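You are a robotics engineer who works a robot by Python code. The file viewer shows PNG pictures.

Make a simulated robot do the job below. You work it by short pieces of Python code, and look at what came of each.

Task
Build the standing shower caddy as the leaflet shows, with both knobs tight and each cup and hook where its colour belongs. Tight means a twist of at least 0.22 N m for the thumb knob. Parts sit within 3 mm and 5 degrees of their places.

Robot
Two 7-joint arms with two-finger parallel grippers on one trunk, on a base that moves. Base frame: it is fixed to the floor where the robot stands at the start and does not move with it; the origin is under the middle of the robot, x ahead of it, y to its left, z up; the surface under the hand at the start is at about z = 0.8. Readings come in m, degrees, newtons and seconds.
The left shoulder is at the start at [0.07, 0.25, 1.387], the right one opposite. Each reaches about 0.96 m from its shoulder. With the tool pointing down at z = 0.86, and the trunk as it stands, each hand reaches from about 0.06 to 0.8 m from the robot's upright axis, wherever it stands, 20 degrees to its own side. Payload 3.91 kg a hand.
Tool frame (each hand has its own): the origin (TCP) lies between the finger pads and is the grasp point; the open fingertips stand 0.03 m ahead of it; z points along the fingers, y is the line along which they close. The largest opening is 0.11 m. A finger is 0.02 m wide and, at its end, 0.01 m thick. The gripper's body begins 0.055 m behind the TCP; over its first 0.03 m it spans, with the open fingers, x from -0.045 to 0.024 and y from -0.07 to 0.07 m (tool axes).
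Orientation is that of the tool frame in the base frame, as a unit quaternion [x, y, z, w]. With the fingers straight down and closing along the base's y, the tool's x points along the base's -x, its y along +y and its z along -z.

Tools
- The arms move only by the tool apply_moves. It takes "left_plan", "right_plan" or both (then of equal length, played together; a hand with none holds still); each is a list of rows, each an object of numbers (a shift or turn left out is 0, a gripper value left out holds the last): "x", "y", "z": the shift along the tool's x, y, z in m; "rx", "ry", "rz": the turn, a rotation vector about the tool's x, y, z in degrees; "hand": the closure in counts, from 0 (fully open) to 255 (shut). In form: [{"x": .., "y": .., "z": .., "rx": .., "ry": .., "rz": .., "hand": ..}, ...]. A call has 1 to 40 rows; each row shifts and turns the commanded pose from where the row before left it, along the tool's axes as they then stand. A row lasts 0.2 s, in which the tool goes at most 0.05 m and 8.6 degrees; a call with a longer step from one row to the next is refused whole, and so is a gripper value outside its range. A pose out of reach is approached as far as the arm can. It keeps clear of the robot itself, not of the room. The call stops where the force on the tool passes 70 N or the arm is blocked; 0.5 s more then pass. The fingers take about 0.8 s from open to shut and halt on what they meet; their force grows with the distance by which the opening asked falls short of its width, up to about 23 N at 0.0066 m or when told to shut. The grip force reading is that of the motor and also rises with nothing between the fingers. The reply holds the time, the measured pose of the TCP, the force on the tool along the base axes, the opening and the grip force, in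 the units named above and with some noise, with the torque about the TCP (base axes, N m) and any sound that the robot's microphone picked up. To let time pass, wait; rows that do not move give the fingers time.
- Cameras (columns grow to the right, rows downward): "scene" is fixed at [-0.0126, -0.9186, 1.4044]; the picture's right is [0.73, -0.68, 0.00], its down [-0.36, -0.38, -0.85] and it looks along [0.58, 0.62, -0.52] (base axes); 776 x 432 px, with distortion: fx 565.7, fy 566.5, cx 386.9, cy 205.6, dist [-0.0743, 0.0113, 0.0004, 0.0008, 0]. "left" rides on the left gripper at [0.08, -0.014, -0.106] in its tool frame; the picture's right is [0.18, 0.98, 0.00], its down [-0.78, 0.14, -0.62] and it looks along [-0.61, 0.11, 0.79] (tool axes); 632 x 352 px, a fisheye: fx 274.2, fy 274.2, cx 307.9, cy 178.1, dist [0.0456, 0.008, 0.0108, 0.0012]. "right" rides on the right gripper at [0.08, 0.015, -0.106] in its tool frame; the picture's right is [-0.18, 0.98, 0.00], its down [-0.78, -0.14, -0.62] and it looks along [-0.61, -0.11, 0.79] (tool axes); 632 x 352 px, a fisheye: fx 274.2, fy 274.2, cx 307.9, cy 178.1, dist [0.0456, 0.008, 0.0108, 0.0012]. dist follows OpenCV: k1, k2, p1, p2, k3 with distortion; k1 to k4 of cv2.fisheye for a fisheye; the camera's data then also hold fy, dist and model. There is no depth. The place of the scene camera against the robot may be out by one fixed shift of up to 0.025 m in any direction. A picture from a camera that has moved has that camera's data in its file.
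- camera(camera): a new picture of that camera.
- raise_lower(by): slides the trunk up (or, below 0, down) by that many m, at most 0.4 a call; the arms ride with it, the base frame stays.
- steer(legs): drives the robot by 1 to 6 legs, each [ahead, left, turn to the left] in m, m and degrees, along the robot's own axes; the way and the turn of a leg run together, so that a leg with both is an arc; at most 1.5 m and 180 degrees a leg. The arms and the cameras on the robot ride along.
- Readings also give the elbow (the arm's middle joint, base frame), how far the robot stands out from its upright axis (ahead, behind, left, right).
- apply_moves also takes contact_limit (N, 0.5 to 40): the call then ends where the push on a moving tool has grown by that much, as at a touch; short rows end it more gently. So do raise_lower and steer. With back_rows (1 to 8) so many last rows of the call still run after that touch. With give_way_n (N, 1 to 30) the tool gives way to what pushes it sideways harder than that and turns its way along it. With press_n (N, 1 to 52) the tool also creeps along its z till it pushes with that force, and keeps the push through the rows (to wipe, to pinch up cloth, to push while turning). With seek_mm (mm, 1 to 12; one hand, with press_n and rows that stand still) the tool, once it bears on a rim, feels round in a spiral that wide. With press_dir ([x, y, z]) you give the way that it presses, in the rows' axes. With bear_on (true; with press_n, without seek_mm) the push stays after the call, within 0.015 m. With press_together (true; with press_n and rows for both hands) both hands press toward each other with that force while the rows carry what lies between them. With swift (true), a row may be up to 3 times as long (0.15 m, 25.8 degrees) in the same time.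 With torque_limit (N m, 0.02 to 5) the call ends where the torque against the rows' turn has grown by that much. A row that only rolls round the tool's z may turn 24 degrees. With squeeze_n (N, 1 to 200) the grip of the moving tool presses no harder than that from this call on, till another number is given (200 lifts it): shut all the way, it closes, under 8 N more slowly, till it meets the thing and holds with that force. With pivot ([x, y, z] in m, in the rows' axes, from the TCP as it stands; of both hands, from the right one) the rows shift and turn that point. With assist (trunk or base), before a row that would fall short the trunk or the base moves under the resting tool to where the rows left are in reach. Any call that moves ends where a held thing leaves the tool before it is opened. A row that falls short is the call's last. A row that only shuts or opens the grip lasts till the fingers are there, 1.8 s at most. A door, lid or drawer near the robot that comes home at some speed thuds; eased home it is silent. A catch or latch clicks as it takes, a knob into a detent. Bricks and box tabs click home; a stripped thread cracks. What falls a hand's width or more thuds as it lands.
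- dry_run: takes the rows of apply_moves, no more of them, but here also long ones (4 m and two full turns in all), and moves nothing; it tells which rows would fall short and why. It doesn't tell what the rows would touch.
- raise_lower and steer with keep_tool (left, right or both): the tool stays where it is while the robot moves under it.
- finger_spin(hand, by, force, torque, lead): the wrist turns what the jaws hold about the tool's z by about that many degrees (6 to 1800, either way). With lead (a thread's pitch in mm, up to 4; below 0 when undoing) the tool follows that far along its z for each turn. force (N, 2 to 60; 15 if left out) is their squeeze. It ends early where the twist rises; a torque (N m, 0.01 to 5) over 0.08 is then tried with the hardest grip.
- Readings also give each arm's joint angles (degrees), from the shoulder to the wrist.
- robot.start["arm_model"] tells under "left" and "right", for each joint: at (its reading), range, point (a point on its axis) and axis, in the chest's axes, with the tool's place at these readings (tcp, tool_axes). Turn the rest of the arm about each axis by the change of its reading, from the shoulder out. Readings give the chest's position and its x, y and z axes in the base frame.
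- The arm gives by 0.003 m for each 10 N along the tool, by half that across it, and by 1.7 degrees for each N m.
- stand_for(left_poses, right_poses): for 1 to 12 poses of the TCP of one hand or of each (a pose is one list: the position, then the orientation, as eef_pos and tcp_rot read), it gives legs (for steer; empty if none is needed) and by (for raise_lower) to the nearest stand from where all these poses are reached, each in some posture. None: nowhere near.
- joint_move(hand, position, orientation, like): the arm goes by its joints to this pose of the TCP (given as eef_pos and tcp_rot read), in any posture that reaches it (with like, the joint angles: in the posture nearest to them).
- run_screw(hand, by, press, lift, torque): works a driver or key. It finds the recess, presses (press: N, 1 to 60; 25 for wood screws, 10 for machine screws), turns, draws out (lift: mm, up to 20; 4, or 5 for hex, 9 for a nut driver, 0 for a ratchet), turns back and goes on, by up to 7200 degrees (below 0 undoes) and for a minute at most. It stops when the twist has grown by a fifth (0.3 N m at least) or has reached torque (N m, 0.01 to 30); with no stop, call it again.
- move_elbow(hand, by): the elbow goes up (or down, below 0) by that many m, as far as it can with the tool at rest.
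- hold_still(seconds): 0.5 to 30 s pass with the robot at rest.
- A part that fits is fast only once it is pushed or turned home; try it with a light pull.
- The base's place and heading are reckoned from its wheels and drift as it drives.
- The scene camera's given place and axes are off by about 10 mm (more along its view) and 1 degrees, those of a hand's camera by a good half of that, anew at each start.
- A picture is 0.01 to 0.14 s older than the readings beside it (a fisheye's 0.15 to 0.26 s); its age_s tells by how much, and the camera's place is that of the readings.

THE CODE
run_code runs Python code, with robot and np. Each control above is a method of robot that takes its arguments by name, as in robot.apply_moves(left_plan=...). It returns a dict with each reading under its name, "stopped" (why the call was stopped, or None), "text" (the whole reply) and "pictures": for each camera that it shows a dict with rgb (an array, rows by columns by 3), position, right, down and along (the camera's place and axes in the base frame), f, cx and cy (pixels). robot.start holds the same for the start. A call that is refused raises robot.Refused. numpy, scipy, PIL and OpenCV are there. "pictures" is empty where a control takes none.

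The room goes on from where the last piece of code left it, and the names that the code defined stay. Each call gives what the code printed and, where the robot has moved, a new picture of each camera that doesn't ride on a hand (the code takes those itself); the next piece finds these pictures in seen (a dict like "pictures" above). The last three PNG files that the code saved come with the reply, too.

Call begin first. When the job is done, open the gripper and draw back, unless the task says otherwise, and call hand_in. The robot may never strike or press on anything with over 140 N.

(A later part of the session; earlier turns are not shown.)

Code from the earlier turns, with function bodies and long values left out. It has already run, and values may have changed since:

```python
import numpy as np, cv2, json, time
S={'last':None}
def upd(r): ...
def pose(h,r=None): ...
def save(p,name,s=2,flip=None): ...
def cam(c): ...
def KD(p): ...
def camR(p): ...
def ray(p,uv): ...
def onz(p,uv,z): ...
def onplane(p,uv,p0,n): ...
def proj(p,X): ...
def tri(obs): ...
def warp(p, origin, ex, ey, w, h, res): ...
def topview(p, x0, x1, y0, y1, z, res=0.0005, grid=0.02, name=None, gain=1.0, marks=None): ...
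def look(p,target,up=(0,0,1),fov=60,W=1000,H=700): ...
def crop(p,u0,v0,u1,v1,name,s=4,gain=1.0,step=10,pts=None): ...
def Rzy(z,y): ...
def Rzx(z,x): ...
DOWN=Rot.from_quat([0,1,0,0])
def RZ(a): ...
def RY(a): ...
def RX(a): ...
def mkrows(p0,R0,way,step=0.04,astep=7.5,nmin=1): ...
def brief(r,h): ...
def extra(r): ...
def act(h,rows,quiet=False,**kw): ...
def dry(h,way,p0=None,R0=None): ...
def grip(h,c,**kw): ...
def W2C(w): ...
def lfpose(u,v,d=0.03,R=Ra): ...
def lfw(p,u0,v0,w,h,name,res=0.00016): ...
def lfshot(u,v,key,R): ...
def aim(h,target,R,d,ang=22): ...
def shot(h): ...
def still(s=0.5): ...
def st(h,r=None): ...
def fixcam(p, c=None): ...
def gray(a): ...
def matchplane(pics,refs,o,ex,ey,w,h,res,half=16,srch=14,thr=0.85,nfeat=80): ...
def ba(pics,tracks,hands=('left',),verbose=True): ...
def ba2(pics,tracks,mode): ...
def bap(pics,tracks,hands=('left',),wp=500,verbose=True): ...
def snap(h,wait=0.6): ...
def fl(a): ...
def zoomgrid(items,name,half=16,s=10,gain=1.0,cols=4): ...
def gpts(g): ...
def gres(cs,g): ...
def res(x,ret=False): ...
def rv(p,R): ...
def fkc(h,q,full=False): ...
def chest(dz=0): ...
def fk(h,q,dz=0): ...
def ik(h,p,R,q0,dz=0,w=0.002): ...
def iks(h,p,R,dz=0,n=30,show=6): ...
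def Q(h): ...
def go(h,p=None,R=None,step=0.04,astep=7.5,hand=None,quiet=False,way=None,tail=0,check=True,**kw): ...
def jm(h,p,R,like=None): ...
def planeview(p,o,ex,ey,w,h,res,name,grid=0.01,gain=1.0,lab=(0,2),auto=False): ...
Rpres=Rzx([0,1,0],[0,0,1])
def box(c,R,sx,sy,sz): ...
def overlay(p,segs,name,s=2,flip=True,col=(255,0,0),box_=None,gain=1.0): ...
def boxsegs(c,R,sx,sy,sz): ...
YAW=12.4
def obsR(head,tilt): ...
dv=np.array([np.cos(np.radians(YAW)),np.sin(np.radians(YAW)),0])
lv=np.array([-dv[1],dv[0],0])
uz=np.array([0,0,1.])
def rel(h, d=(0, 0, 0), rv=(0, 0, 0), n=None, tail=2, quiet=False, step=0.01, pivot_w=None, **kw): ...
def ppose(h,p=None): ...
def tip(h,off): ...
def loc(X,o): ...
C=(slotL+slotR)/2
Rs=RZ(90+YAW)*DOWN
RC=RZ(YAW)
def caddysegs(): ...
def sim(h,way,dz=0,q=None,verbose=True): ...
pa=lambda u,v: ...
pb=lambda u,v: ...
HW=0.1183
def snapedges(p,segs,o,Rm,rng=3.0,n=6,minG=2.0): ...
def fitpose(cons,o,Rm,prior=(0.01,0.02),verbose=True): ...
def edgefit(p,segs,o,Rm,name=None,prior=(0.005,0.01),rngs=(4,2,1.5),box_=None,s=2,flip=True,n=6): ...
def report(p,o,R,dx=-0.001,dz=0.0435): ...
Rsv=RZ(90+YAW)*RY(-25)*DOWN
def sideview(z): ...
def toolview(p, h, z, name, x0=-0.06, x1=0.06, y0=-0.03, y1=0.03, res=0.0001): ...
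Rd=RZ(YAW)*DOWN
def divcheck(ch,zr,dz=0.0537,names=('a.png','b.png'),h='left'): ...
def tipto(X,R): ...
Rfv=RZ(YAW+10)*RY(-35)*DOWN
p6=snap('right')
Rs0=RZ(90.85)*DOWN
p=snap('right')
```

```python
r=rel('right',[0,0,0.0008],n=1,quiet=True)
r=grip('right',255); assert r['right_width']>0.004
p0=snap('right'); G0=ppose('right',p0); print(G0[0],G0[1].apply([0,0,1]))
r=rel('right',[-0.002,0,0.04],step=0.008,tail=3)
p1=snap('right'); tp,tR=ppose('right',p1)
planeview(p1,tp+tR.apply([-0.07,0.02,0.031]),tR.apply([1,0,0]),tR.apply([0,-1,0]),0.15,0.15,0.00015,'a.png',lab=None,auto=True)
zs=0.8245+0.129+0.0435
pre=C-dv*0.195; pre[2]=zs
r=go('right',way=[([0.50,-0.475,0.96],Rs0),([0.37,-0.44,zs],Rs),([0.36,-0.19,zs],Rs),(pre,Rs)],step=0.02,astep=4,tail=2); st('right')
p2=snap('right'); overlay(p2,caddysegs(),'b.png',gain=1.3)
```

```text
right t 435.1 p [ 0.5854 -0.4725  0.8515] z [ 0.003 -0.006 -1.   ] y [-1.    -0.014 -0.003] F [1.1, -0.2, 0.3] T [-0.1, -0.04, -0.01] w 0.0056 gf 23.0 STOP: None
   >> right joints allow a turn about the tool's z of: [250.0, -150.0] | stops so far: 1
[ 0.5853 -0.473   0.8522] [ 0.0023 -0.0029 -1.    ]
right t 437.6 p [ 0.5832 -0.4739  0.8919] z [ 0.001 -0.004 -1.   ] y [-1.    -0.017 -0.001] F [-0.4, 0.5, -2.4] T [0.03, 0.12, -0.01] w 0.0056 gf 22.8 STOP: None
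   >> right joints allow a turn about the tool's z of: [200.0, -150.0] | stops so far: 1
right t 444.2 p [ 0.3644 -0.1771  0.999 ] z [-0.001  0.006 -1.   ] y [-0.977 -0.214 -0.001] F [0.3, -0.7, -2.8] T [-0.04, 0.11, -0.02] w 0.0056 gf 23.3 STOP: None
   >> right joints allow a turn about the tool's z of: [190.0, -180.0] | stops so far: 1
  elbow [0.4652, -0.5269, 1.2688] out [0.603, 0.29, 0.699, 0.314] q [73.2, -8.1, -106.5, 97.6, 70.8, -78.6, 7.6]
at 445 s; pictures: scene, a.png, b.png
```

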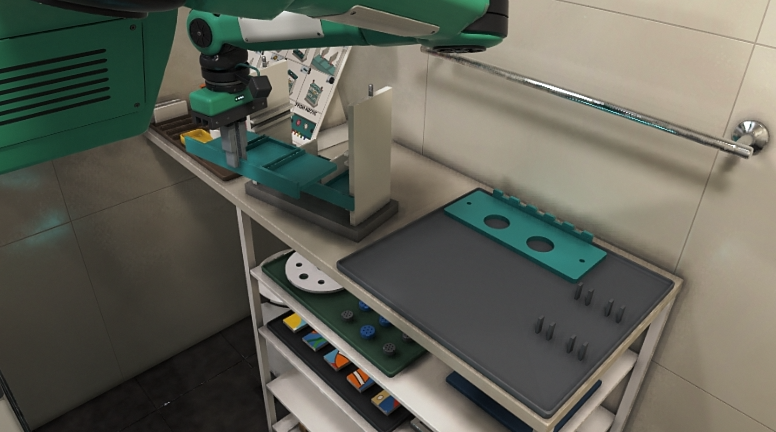

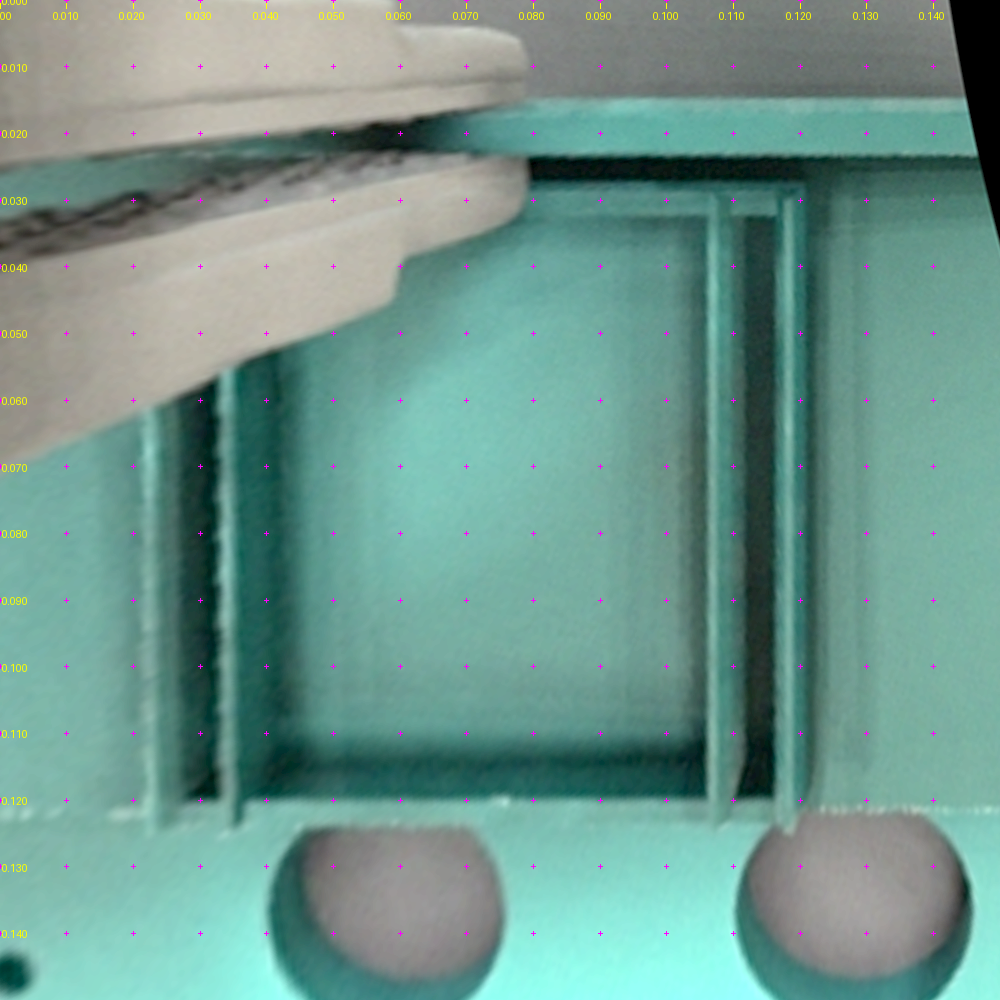

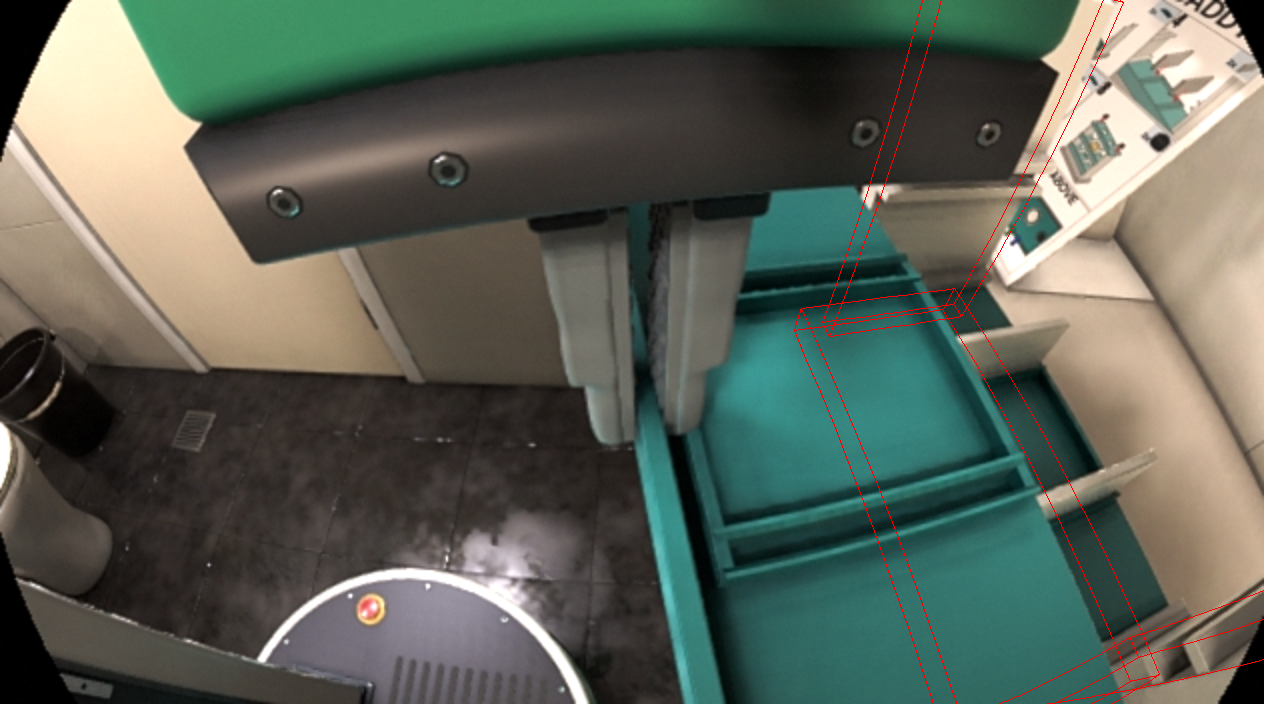

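```python
U=0.0897
segUp=[([.055,HW,0.06],[.055,HW,.11]),([-.02,HW-.01,.0273+U],[.05,HW-.01,.0273+U]),([-.05,-HW+.01,.0273+U],[.0,-HW+.01,.0273+U]),
([-.055,-HW+.01,.0505+U],[-.055,-HW+0.003,.0505+U]),([-.055,-HW+.01,.0273+U],[-.055,-HW+0.003,.0273+U]),([-.055,-HW+.01,.0453+U],[-.055,-HW+0.003,.0453+U]),([-.05,-HW+.01,.0505+U],[-.01,-HW+.01,.0505+U]),
([-.055,HW,0.098],[-.055,HW,.112]),([0.052,0.06,.0425],[0.052,.1,.0425]),([0.052,-0.06,.0425],[0.052,-.1,.0425])]
overlay(p2,[(C+RC.apply(a),C+RC.apply(b)) for a,b in segUp],'a.png',box_=(0,0,260,280),s=4,gain=1.2)
oc4,Rc4=edgefit(p2,segUp,C,RC,'b.png',box_=(0,0,260,280),s=4,rngs=(5,3,1.5))
report(p2,oc4,Rc4,dx=0.0005,dz=0.044)
```

```text
t mm [-3.1  0.8 -0.8] rot deg [0.56 0.21 0.61] n 51 med 0.1 out 0
backL [-78.7 117.1 129.7]
backR [ -81.4 -116.9  130.9]
lip [-193.     1.4  129.6]
at 445 s; pictures: a.png, b.png
```

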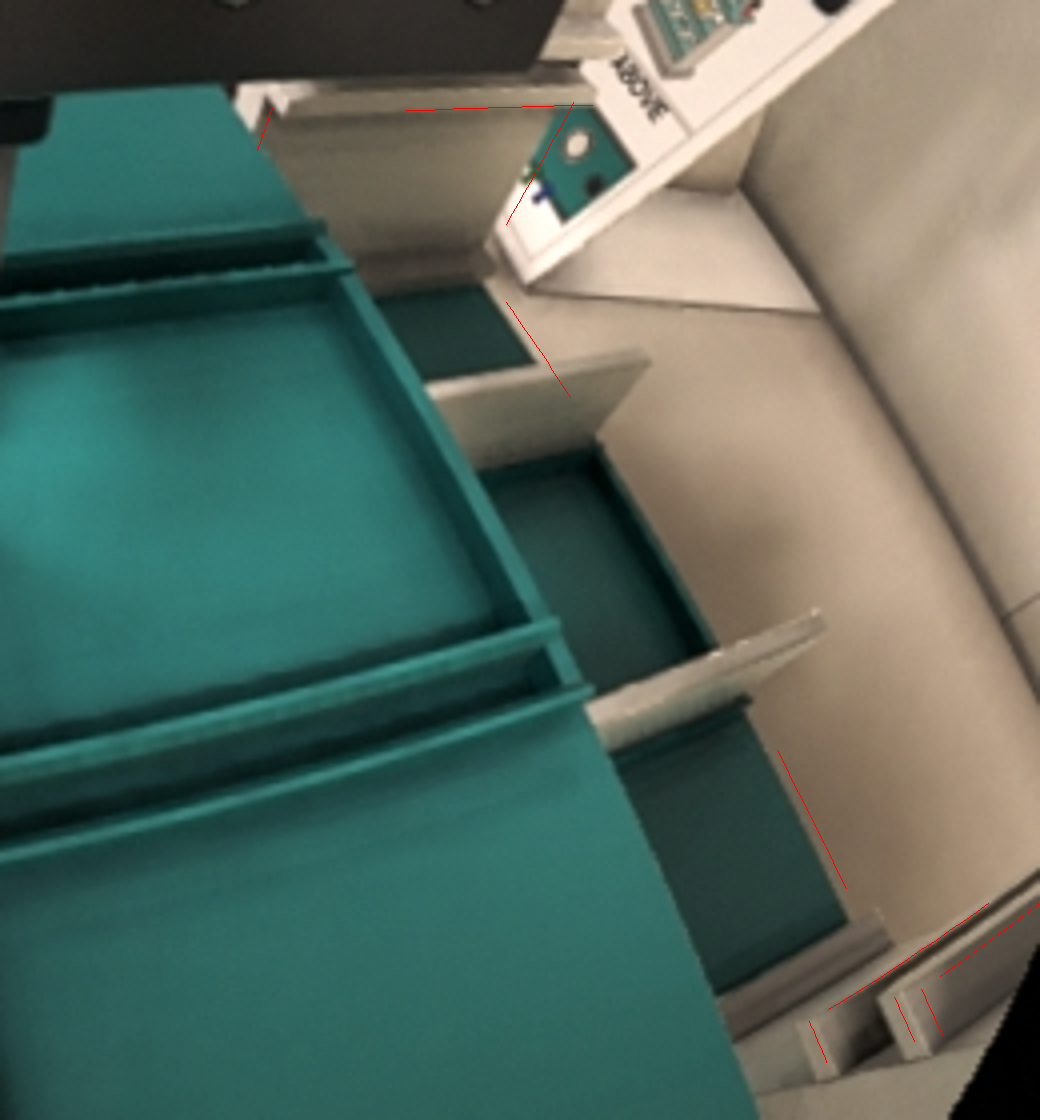

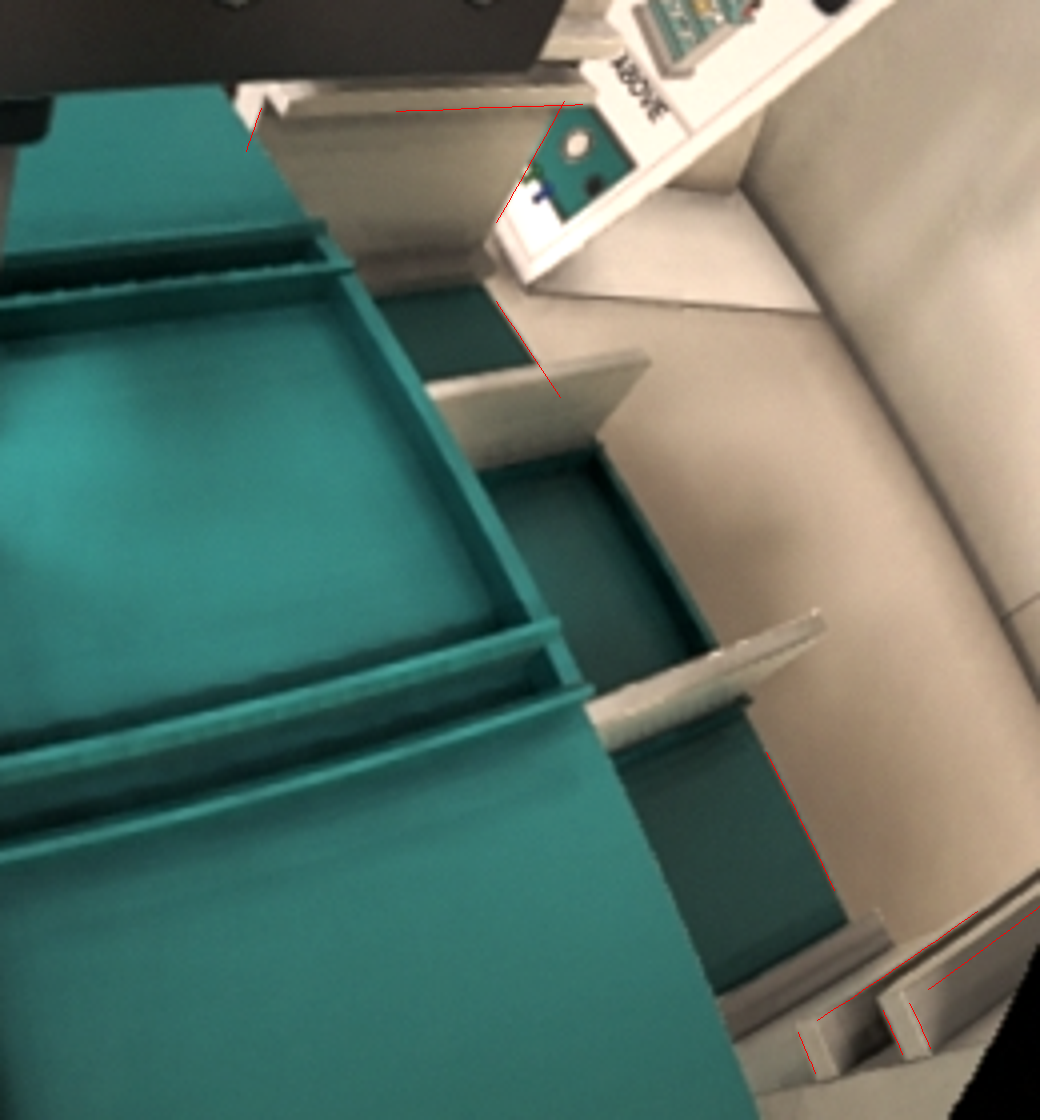

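```python
o=oc4+Rc4.apply([-0.055,-HW+0.034,0.169])
planeview(p2,o,Rc4.apply([0,-1,0]),Rc4.apply([0,0,-1]),0.05,0.07,0.00008,'a.png',lab=None,auto=True)
o=oc4+Rc4.apply([-0.07,HW-0.01,0.14])
planeview(p2,o,Rc4.apply([1,0,0]),Rc4.apply([0,0,-1]),0.14,0.05,0.0001,'b.png',lab=None,auto=True)
```

```text
at 445 s; pictures: a.png, b.png
```

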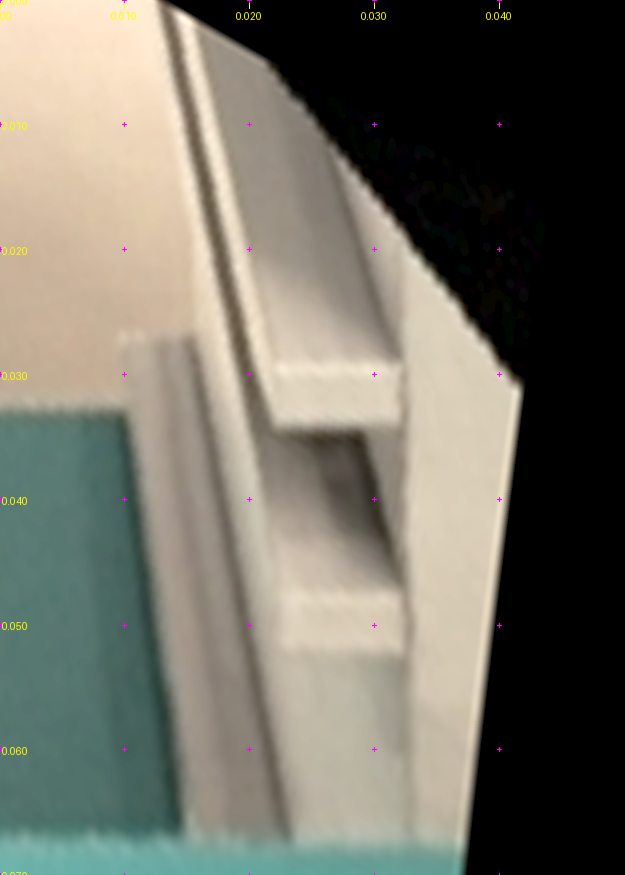

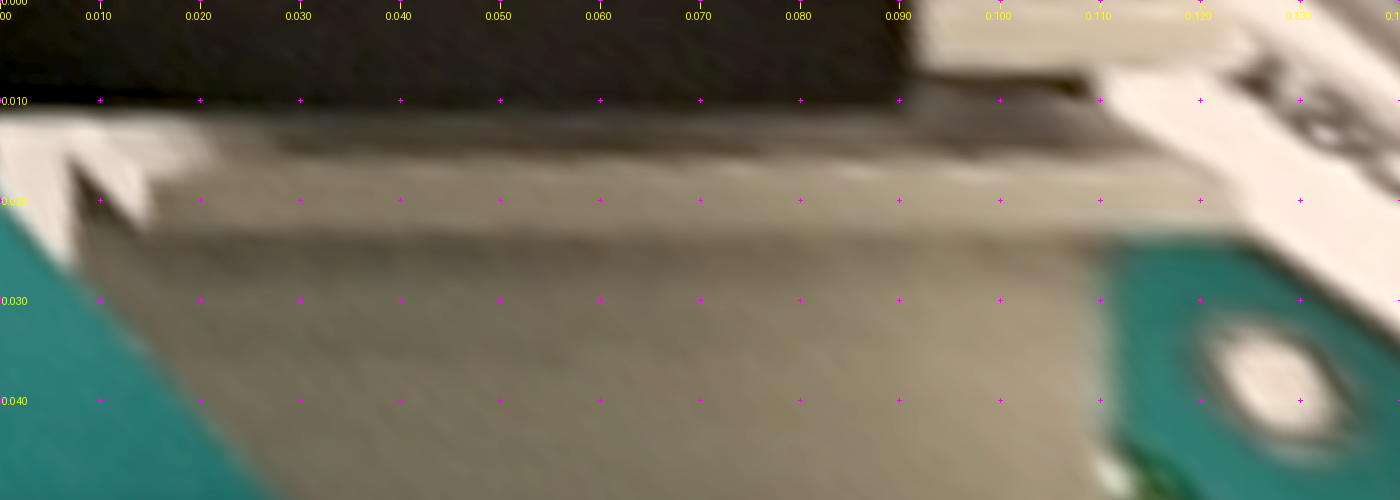

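```python
segUp2=segUp+[([-.055,-HW,.105],[-.055,-HW,.115]),([-.055,-HW,.141],[-.055,-HW,.149]),([-.055,-HW+.01,.0455+U],[-.055,-HW+0.01,.0503+U])]
oc5,Rc5=edgefit(p2,segUp2,oc4+lv*0.0015,Rc4,None,rngs=(2,1.5,1.2),prior=(0.005,0.005))
report(p2,oc5,Rc5,dx=0.0005,dz=0.044)
def shelfcorr(p,o,R,back,zc,dx=0.0005,dz=0.044):
    # wanted tool pose in the picture's own frame
    tp,tR=ppose('right',p); Rw=R*RZ(90)*DOWN
    pw=o+R.apply([back-0.113,0,zc])-Rw.apply([dx,0,dz])
    return pw-tp,np.degrees((Rw*tR.inv()).as_rotvec())
d,rv_=shelfcorr(p2,oc5,Rc5,-0.063,0.129); print(d,rv_)
r=rel('right',d,rv=rv_,n=4)
p3=snap('right')
oc6,Rc6=edgefit(p3,segUp2[:4]+segUp2[5:7]+segUp2[8:10]+segUp2[11:],oc5,Rc5,'a.png',box_=(0,0,260,280),s=4,rngs=(3,2,1.2),prior=(0.005,0.005))
report(p3,oc6,Rc6,dx=0.0005,dz=0.044)
```

```text
t mm [ 1.2 -0.2 -1. ] rot deg [-0.06  0.01 -0.09] n 57 med 0.09 out 0
backL [-80.1 115.5 130.9]
backR [ -82.4 -118.5  131.8]
lip [-194.2   -0.4  130.7]
[ 0.018   0.0043 -0.0017] [0.1421 0.3826 0.5648]
right t 446.3 p [ 0.3823 -0.1727  0.9963] z [-0.006  0.005 -1.   ] y [-0.975 -0.222  0.005] F [-0.1, -0.1, -2.2] T [-0.02, 0.07, -0.02] w 0.0056 gf 23.1 STOP: None
   >> right joints allow a turn about the tool's z of: [190.0, -170.0] | stops so far: 1
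t mm [ 0.5  0.5 -1.1] rot deg [-0.18 -0.03 -0.06] n 34 med 0.11 out 0
backL [-63.6 117.5 129.2]
backR [ -63.4 -116.5  129.3]
lip [-176.5    0.4  129.4]
at 447 s; pictures: scene, a.png
```

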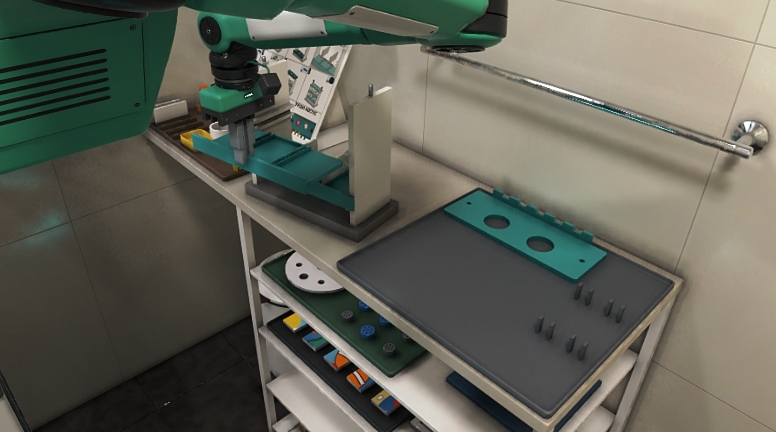

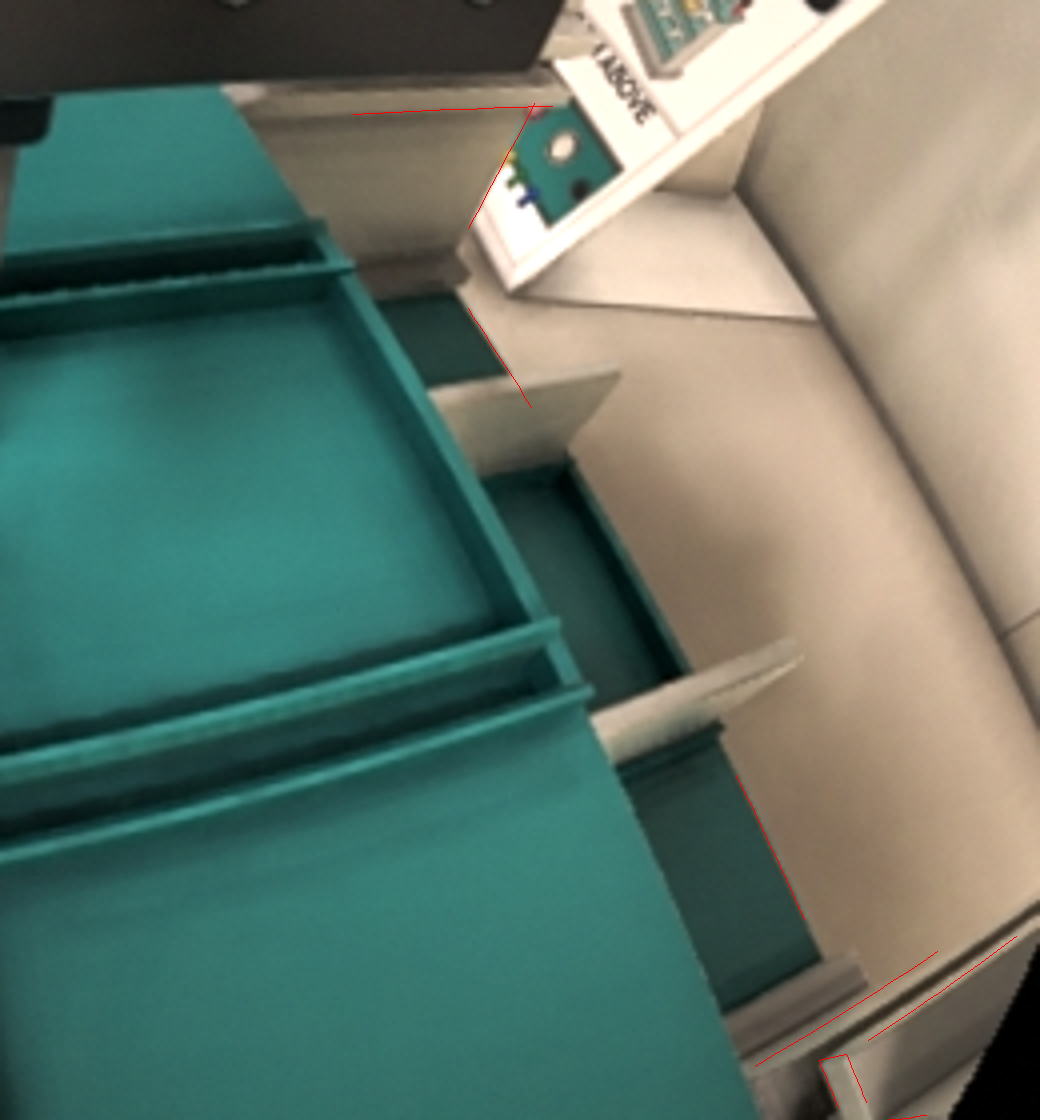

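```python
d6=Rc6.apply([1,0,0]); d6[2]=0
r=rel('right',d6*0.028,step=0.002,tail=0,contact_limit=3)
r=still(0.6); brief(r,'right')
if np.hypot(*r['right_wrist_force'][:2])<2.5 and loc(pose('right')[0],oc6)[0]>-152:
    r=rel('right',d6*0.06,step=0.004,tail=0,contact_limit=3.5)
    r=still(0.6); brief(r,'right')
print(loc(pose('right')[0],oc6))
```

```text
right t 450.0 p [ 0.4107 -0.167   0.9956] z [-0.004  0.001 -1.   ] y [-0.975 -0.222  0.004] F [0.2, 0.6, -2.2] T [-0.01, 0.11, -0.01] w 0.0056 gf 22.9 STOP: None
   >> right joints allow a turn about the tool's z of: [200.0, -170.0] | stops so far: 1
right t 450.6 p [ 0.411  -0.1668  0.9953] z [-0.003  0.002 -1.   ] y [-0.975 -0.221  0.002] F [-0.7, -0.7, -1.6] T [-0.08, 0.04, -0.04] w 0.0056 gf 23.0 STOP: None
right t 454.0 p [ 0.4685 -0.1538  0.995 ] z [-0.008  0.006 -1.   ] y [-0.975 -0.221  0.006] F [0.0, -0.5, -0.9] T [-0.11, -0.02, -0.08] w 0.0056 gf 23.1 STOP: None
   >> right joints allow a turn about the tool's z of: [200.0, -160.0] | stops so far: 1
right t 454.6 p [ 0.4685 -0.1539  0.995 ] z [-0.008  0.006 -1.   ] y [-0.975 -0.221  0.006] F [0.3, 0.9, -0.2] T [-0.05, -0.07, -0.01] w 0.0056 gf 23.3 STOP: None
[-86.3518  -1.817  173.4843]
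at 455 s; pictures: scene
```

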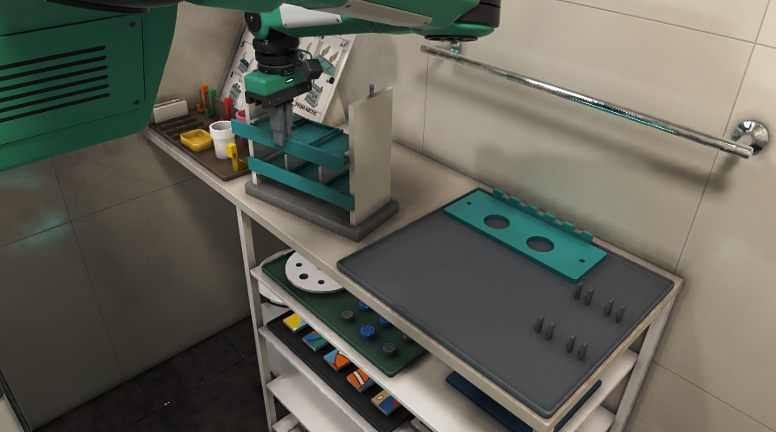

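```python
r=rel('right',d6*0.022+uz*0.0005,step=0.003,tail=0,contact_limit=3)
r=rel('right',d6*0.010,step=0.001,tail=0,contact_limit=3)
r=still(0.6); brief(r,'right'); print(loc(pose('right')[0],oc6))
```

```text
right t 456.9 p [ 0.4898 -0.1495  0.9967] z [-0.012  0.007 -1.   ] y [-0.975 -0.224  0.01 ] F [-0.5, -0.5, -1.8] T [-0.08, 0.12, -0.03] w 0.0056 gf 23.1 STOP: None
   >> right joints allow a turn about the tool's z of: [190.0, -160.0] | stops so far: 1
right t 458.6 p [ 0.4935 -0.1492  0.9965] z [-0.009  0.007 -1.   ] y [-0.975 -0.224  0.007] F [-0.3, -0.2, -1.8] T [-0.07, 0.0, 0.03] w 0.0056 gf 23.1 STOP: stopped in row 6 (right hand): the force on the tool changed by as much as was asked; the commanded pose now lies on the row's line, as far along as the tool got
   >> right joints allow a turn about the tool's z of: [200.0, -150.0] | stops so far: 1 | stopped in row 6 (right hand): the force on the tool changed by as much as was asked; the commanded pose now lies on the row's line, as far along as the tool got
right t 459.2 p [ 0.4935 -0.1493  0.9965] z [-0.009  0.007 -1.   ] y [-0.975 -0.224  0.007] F [-0.5, 0.9, -0.6] T [0.0, 0.01, 0.02] w 0.0056 gf 22.9 STOP: None
[-60.9472  -2.6927 174.9843]
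at 459 s; pictures: scene
```

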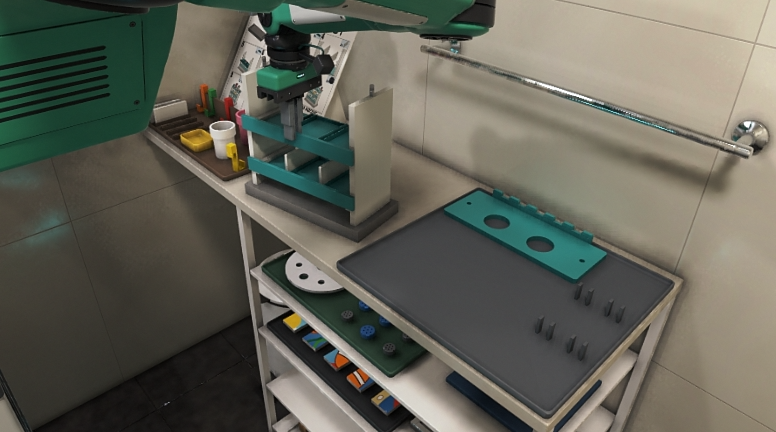

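```python
r=rel('right',d6*0.003,n=3,tail=3); print(loc(pose('right')[0],oc6))
r=rel('right',-d6*0.002,n=1)
r=grip('right',W2C(0.016))
r=rel('right',uz*0.025,step=0.01)
r=rel('right',-dv*0.10+uz*0.01,step=0.025)
r=go('right',way=[(C-dv*0.16-lv*0.21+uz*0.19,Rsv),(sideview(0.15),Rsv)],step=0.03,hand=0); st('right')
p5=snap('right'); save(p5,'a.png',2,flip=True); print(loc(p5['position'],C))
planeview(p5,C-lv*0.1303-dv*0.10+uz*0.18,dv,-uz,0.18,0.19,0.00016,'b.png',lab=None,auto=True)
```

```text
right t 460.5 p [ 0.4953 -0.1475  0.9963] z [-0.012  0.007 -1.   ] y [-0.975 -0.224  0.01 ] F [1.0, 0.4, -1.6] T [-0.06, 0.08, 0.01] w 0.0056 gf 22.4 STOP: None
   >> right joints allow a turn about the tool's z of: [200.0, -150.0] | stops so far: 1
[-58.8027  -1.3212 174.7843]
right t 461.2 p [ 0.4936 -0.1472  0.9963] z [-0.012  0.007 -1.   ] y [-0.975 -0.224  0.01 ] F [0.7, -0.1, -3.1] T [0.0, 0.06, -0.03] w 0.0056 gf 23.2 STOP: None
   >> right joints allow a turn about the tool's z of: [200.0, -150.0] | stops so far: 1
right t 462.2 p [ 0.4935 -0.1485  0.9976] z [-0.012  0.007 -1.   ] y [-0.975 -0.224  0.01 ] F [0.8, -0.4, -1.2] T [0.01, 0.01, 0.0] w 0.0158 gf 0.0 STOP: None
   >> right joints allow a turn about the tool's z of: [200.0, -150.0] | stops so far: 1
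right t 463.3 p [ 0.4928 -0.1481  1.0236] z [-0.012  0.007 -1.   ] y [-0.975 -0.224  0.01 ] F [0.2, -1.0, -0.1] T [0.01, 0.01, 0.04] w 0.0158 gf 0.0 STOP: None
   >> right joints allow a turn about the tool's z of: [190.0, -150.0] | stops so far: 1
right t 464.9 p [ 0.3979 -0.1681  1.0308] z [-0.012  0.007 -1.   ] y [-0.975 -0.221  0.01 ] F [-0.5, 0.3, 0.0] T [-0.04, 0.01, -0.02] w 0.0158 gf 0.0 STOP: None
   >> right joints allow a turn about the tool's z of: [190.0, -170.0] | stops so far: 1
right t 468.7 p [ 0.5485 -0.3242  0.9754] z [-0.086  0.412 -0.907] y [-0.976 -0.218 -0.006] F [-0.6, -0.5, 0.0] T [-0.02, -0.04, -0.03] w 0.1094 gf 0.1 STOP: None
   >> right joints allow a turn about the tool's z of: [210.0, -130.0] | stops so far: 1
  elbow [0.442, -0.7403, 1.2522] out [0.604, 0.29, 0.698, 0.457] q [69.0, 22.6, -98.4, 91.8, 83.8, -53.4, -35.8]
[ -58.8067 -291.5056  204.7089]
at 469 s; pictures: scene, a.png, b.png
```

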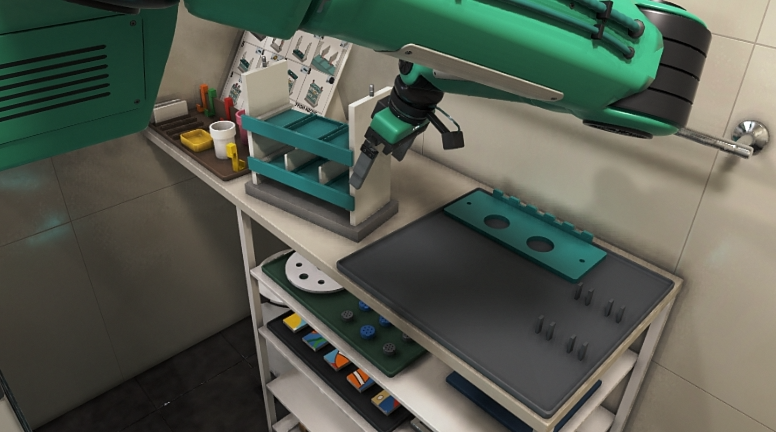

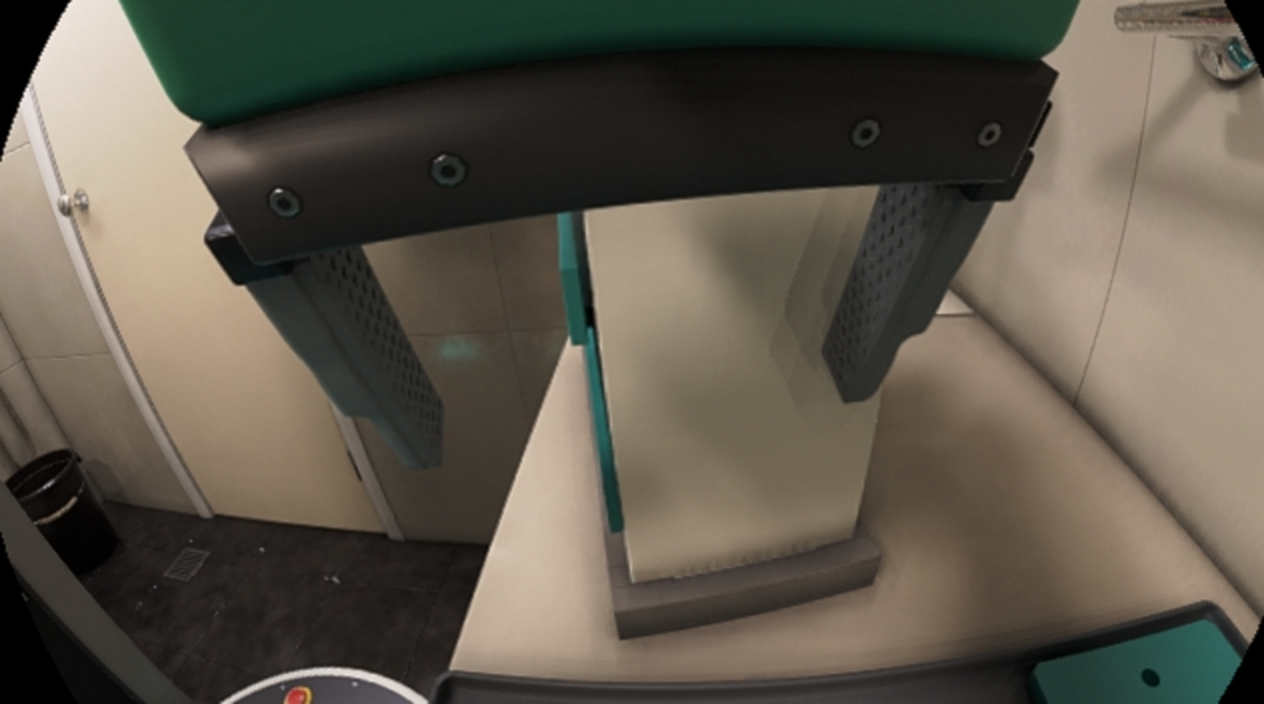

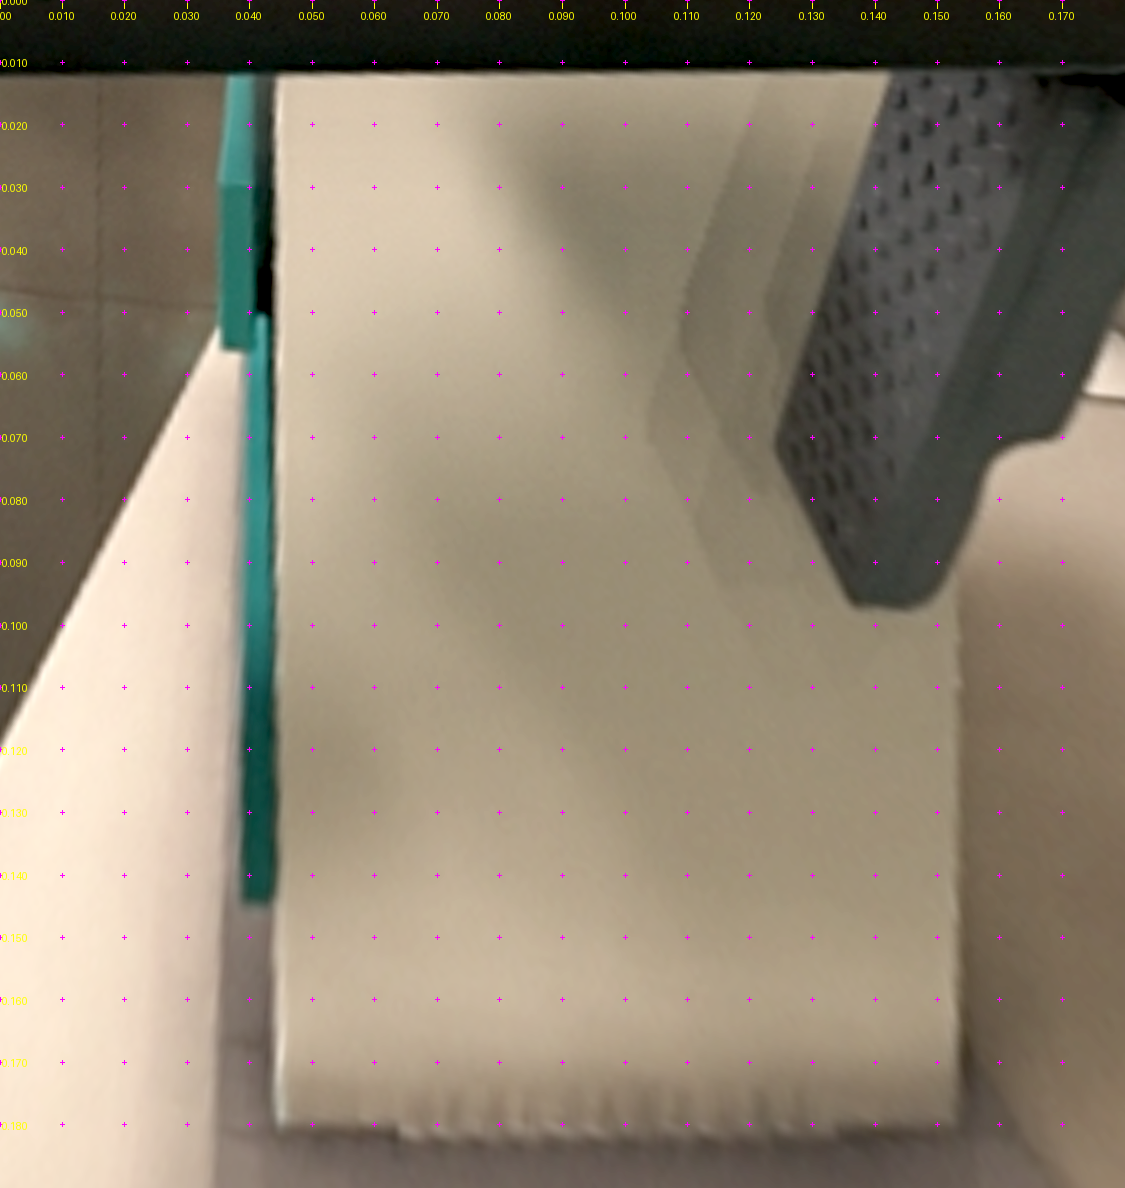

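```python
import subprocess
import inspect,types
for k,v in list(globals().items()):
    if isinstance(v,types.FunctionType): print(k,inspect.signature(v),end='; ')
print()
for h in ('left','right'): print(h,pose(h)[0],pose(h)[1].as_matrix().round(3).tolist())
print(Rsv.as_matrix().round(3)); print(Rpres.as_matrix().round(3)); print(Rs.as_matrix().round(3))
print(S['last'].keys())
```

```text
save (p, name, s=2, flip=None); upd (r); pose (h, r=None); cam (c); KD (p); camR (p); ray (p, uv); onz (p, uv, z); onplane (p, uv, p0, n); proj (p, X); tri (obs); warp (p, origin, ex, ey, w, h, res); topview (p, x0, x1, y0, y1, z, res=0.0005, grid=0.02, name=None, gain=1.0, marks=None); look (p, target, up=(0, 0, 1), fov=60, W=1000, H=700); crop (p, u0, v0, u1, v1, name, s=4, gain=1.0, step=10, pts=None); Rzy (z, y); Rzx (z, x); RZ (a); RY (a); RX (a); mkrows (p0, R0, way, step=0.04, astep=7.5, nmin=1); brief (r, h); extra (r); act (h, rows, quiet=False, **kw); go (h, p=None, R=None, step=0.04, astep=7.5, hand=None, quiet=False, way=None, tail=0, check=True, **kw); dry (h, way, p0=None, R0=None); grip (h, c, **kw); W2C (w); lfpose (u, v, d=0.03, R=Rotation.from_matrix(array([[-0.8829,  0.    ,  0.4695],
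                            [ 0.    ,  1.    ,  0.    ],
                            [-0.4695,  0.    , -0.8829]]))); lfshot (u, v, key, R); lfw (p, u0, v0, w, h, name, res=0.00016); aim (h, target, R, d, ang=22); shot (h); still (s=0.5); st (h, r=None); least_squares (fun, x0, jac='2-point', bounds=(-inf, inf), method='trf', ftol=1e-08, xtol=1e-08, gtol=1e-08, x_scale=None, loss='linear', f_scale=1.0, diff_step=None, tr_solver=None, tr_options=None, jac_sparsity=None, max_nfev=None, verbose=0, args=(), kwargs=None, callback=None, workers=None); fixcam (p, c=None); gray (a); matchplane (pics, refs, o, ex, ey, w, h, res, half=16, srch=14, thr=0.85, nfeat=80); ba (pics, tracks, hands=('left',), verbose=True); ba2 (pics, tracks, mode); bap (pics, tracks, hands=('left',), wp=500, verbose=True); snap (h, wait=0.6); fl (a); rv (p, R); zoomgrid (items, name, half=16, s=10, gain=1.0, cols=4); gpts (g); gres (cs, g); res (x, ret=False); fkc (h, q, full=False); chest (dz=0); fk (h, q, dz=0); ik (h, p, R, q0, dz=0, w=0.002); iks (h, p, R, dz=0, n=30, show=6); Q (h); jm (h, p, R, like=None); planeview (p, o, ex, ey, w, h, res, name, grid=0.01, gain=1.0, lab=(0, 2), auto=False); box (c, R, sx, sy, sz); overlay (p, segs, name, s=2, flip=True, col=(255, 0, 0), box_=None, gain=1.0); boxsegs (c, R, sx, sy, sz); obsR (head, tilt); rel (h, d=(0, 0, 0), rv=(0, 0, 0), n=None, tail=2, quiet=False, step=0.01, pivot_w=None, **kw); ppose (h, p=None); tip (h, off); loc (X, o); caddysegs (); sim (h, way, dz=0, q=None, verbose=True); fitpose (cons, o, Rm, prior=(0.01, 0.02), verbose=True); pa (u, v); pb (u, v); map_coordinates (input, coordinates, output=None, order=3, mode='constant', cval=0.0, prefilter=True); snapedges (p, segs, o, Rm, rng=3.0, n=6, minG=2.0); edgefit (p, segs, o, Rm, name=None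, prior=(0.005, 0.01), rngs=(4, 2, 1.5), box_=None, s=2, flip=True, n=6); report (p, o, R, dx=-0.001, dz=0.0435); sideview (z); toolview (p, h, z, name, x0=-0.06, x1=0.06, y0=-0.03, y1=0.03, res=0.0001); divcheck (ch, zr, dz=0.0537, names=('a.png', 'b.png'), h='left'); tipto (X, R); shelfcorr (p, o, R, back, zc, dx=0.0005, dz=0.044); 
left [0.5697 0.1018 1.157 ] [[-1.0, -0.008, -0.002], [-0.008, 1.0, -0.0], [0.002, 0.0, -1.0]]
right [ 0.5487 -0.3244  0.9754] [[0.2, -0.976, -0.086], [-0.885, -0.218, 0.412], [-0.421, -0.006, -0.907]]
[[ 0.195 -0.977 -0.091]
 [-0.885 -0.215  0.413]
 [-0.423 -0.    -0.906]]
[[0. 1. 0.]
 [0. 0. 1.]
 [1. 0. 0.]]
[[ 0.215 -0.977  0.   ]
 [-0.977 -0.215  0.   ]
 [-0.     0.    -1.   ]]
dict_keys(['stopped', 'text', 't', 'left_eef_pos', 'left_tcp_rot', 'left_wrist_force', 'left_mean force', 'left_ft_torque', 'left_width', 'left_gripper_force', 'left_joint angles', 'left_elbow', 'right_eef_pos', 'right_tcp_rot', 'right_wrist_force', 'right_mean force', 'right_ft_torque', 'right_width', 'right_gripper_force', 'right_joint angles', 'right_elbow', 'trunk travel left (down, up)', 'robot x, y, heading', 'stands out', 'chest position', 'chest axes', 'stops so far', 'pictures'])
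at 469 s; pictures: none, as the robot has not moved
```

```python
save(cam('scene'),'a.png',2); pr=snap('right'); save(pr,'b.png',2,flip=True); pl=snap('left'); save(pl,'c.png',2,flip=True)
```

```text
at 471 s; pictures: scene, a.png, b.png, c.png
```

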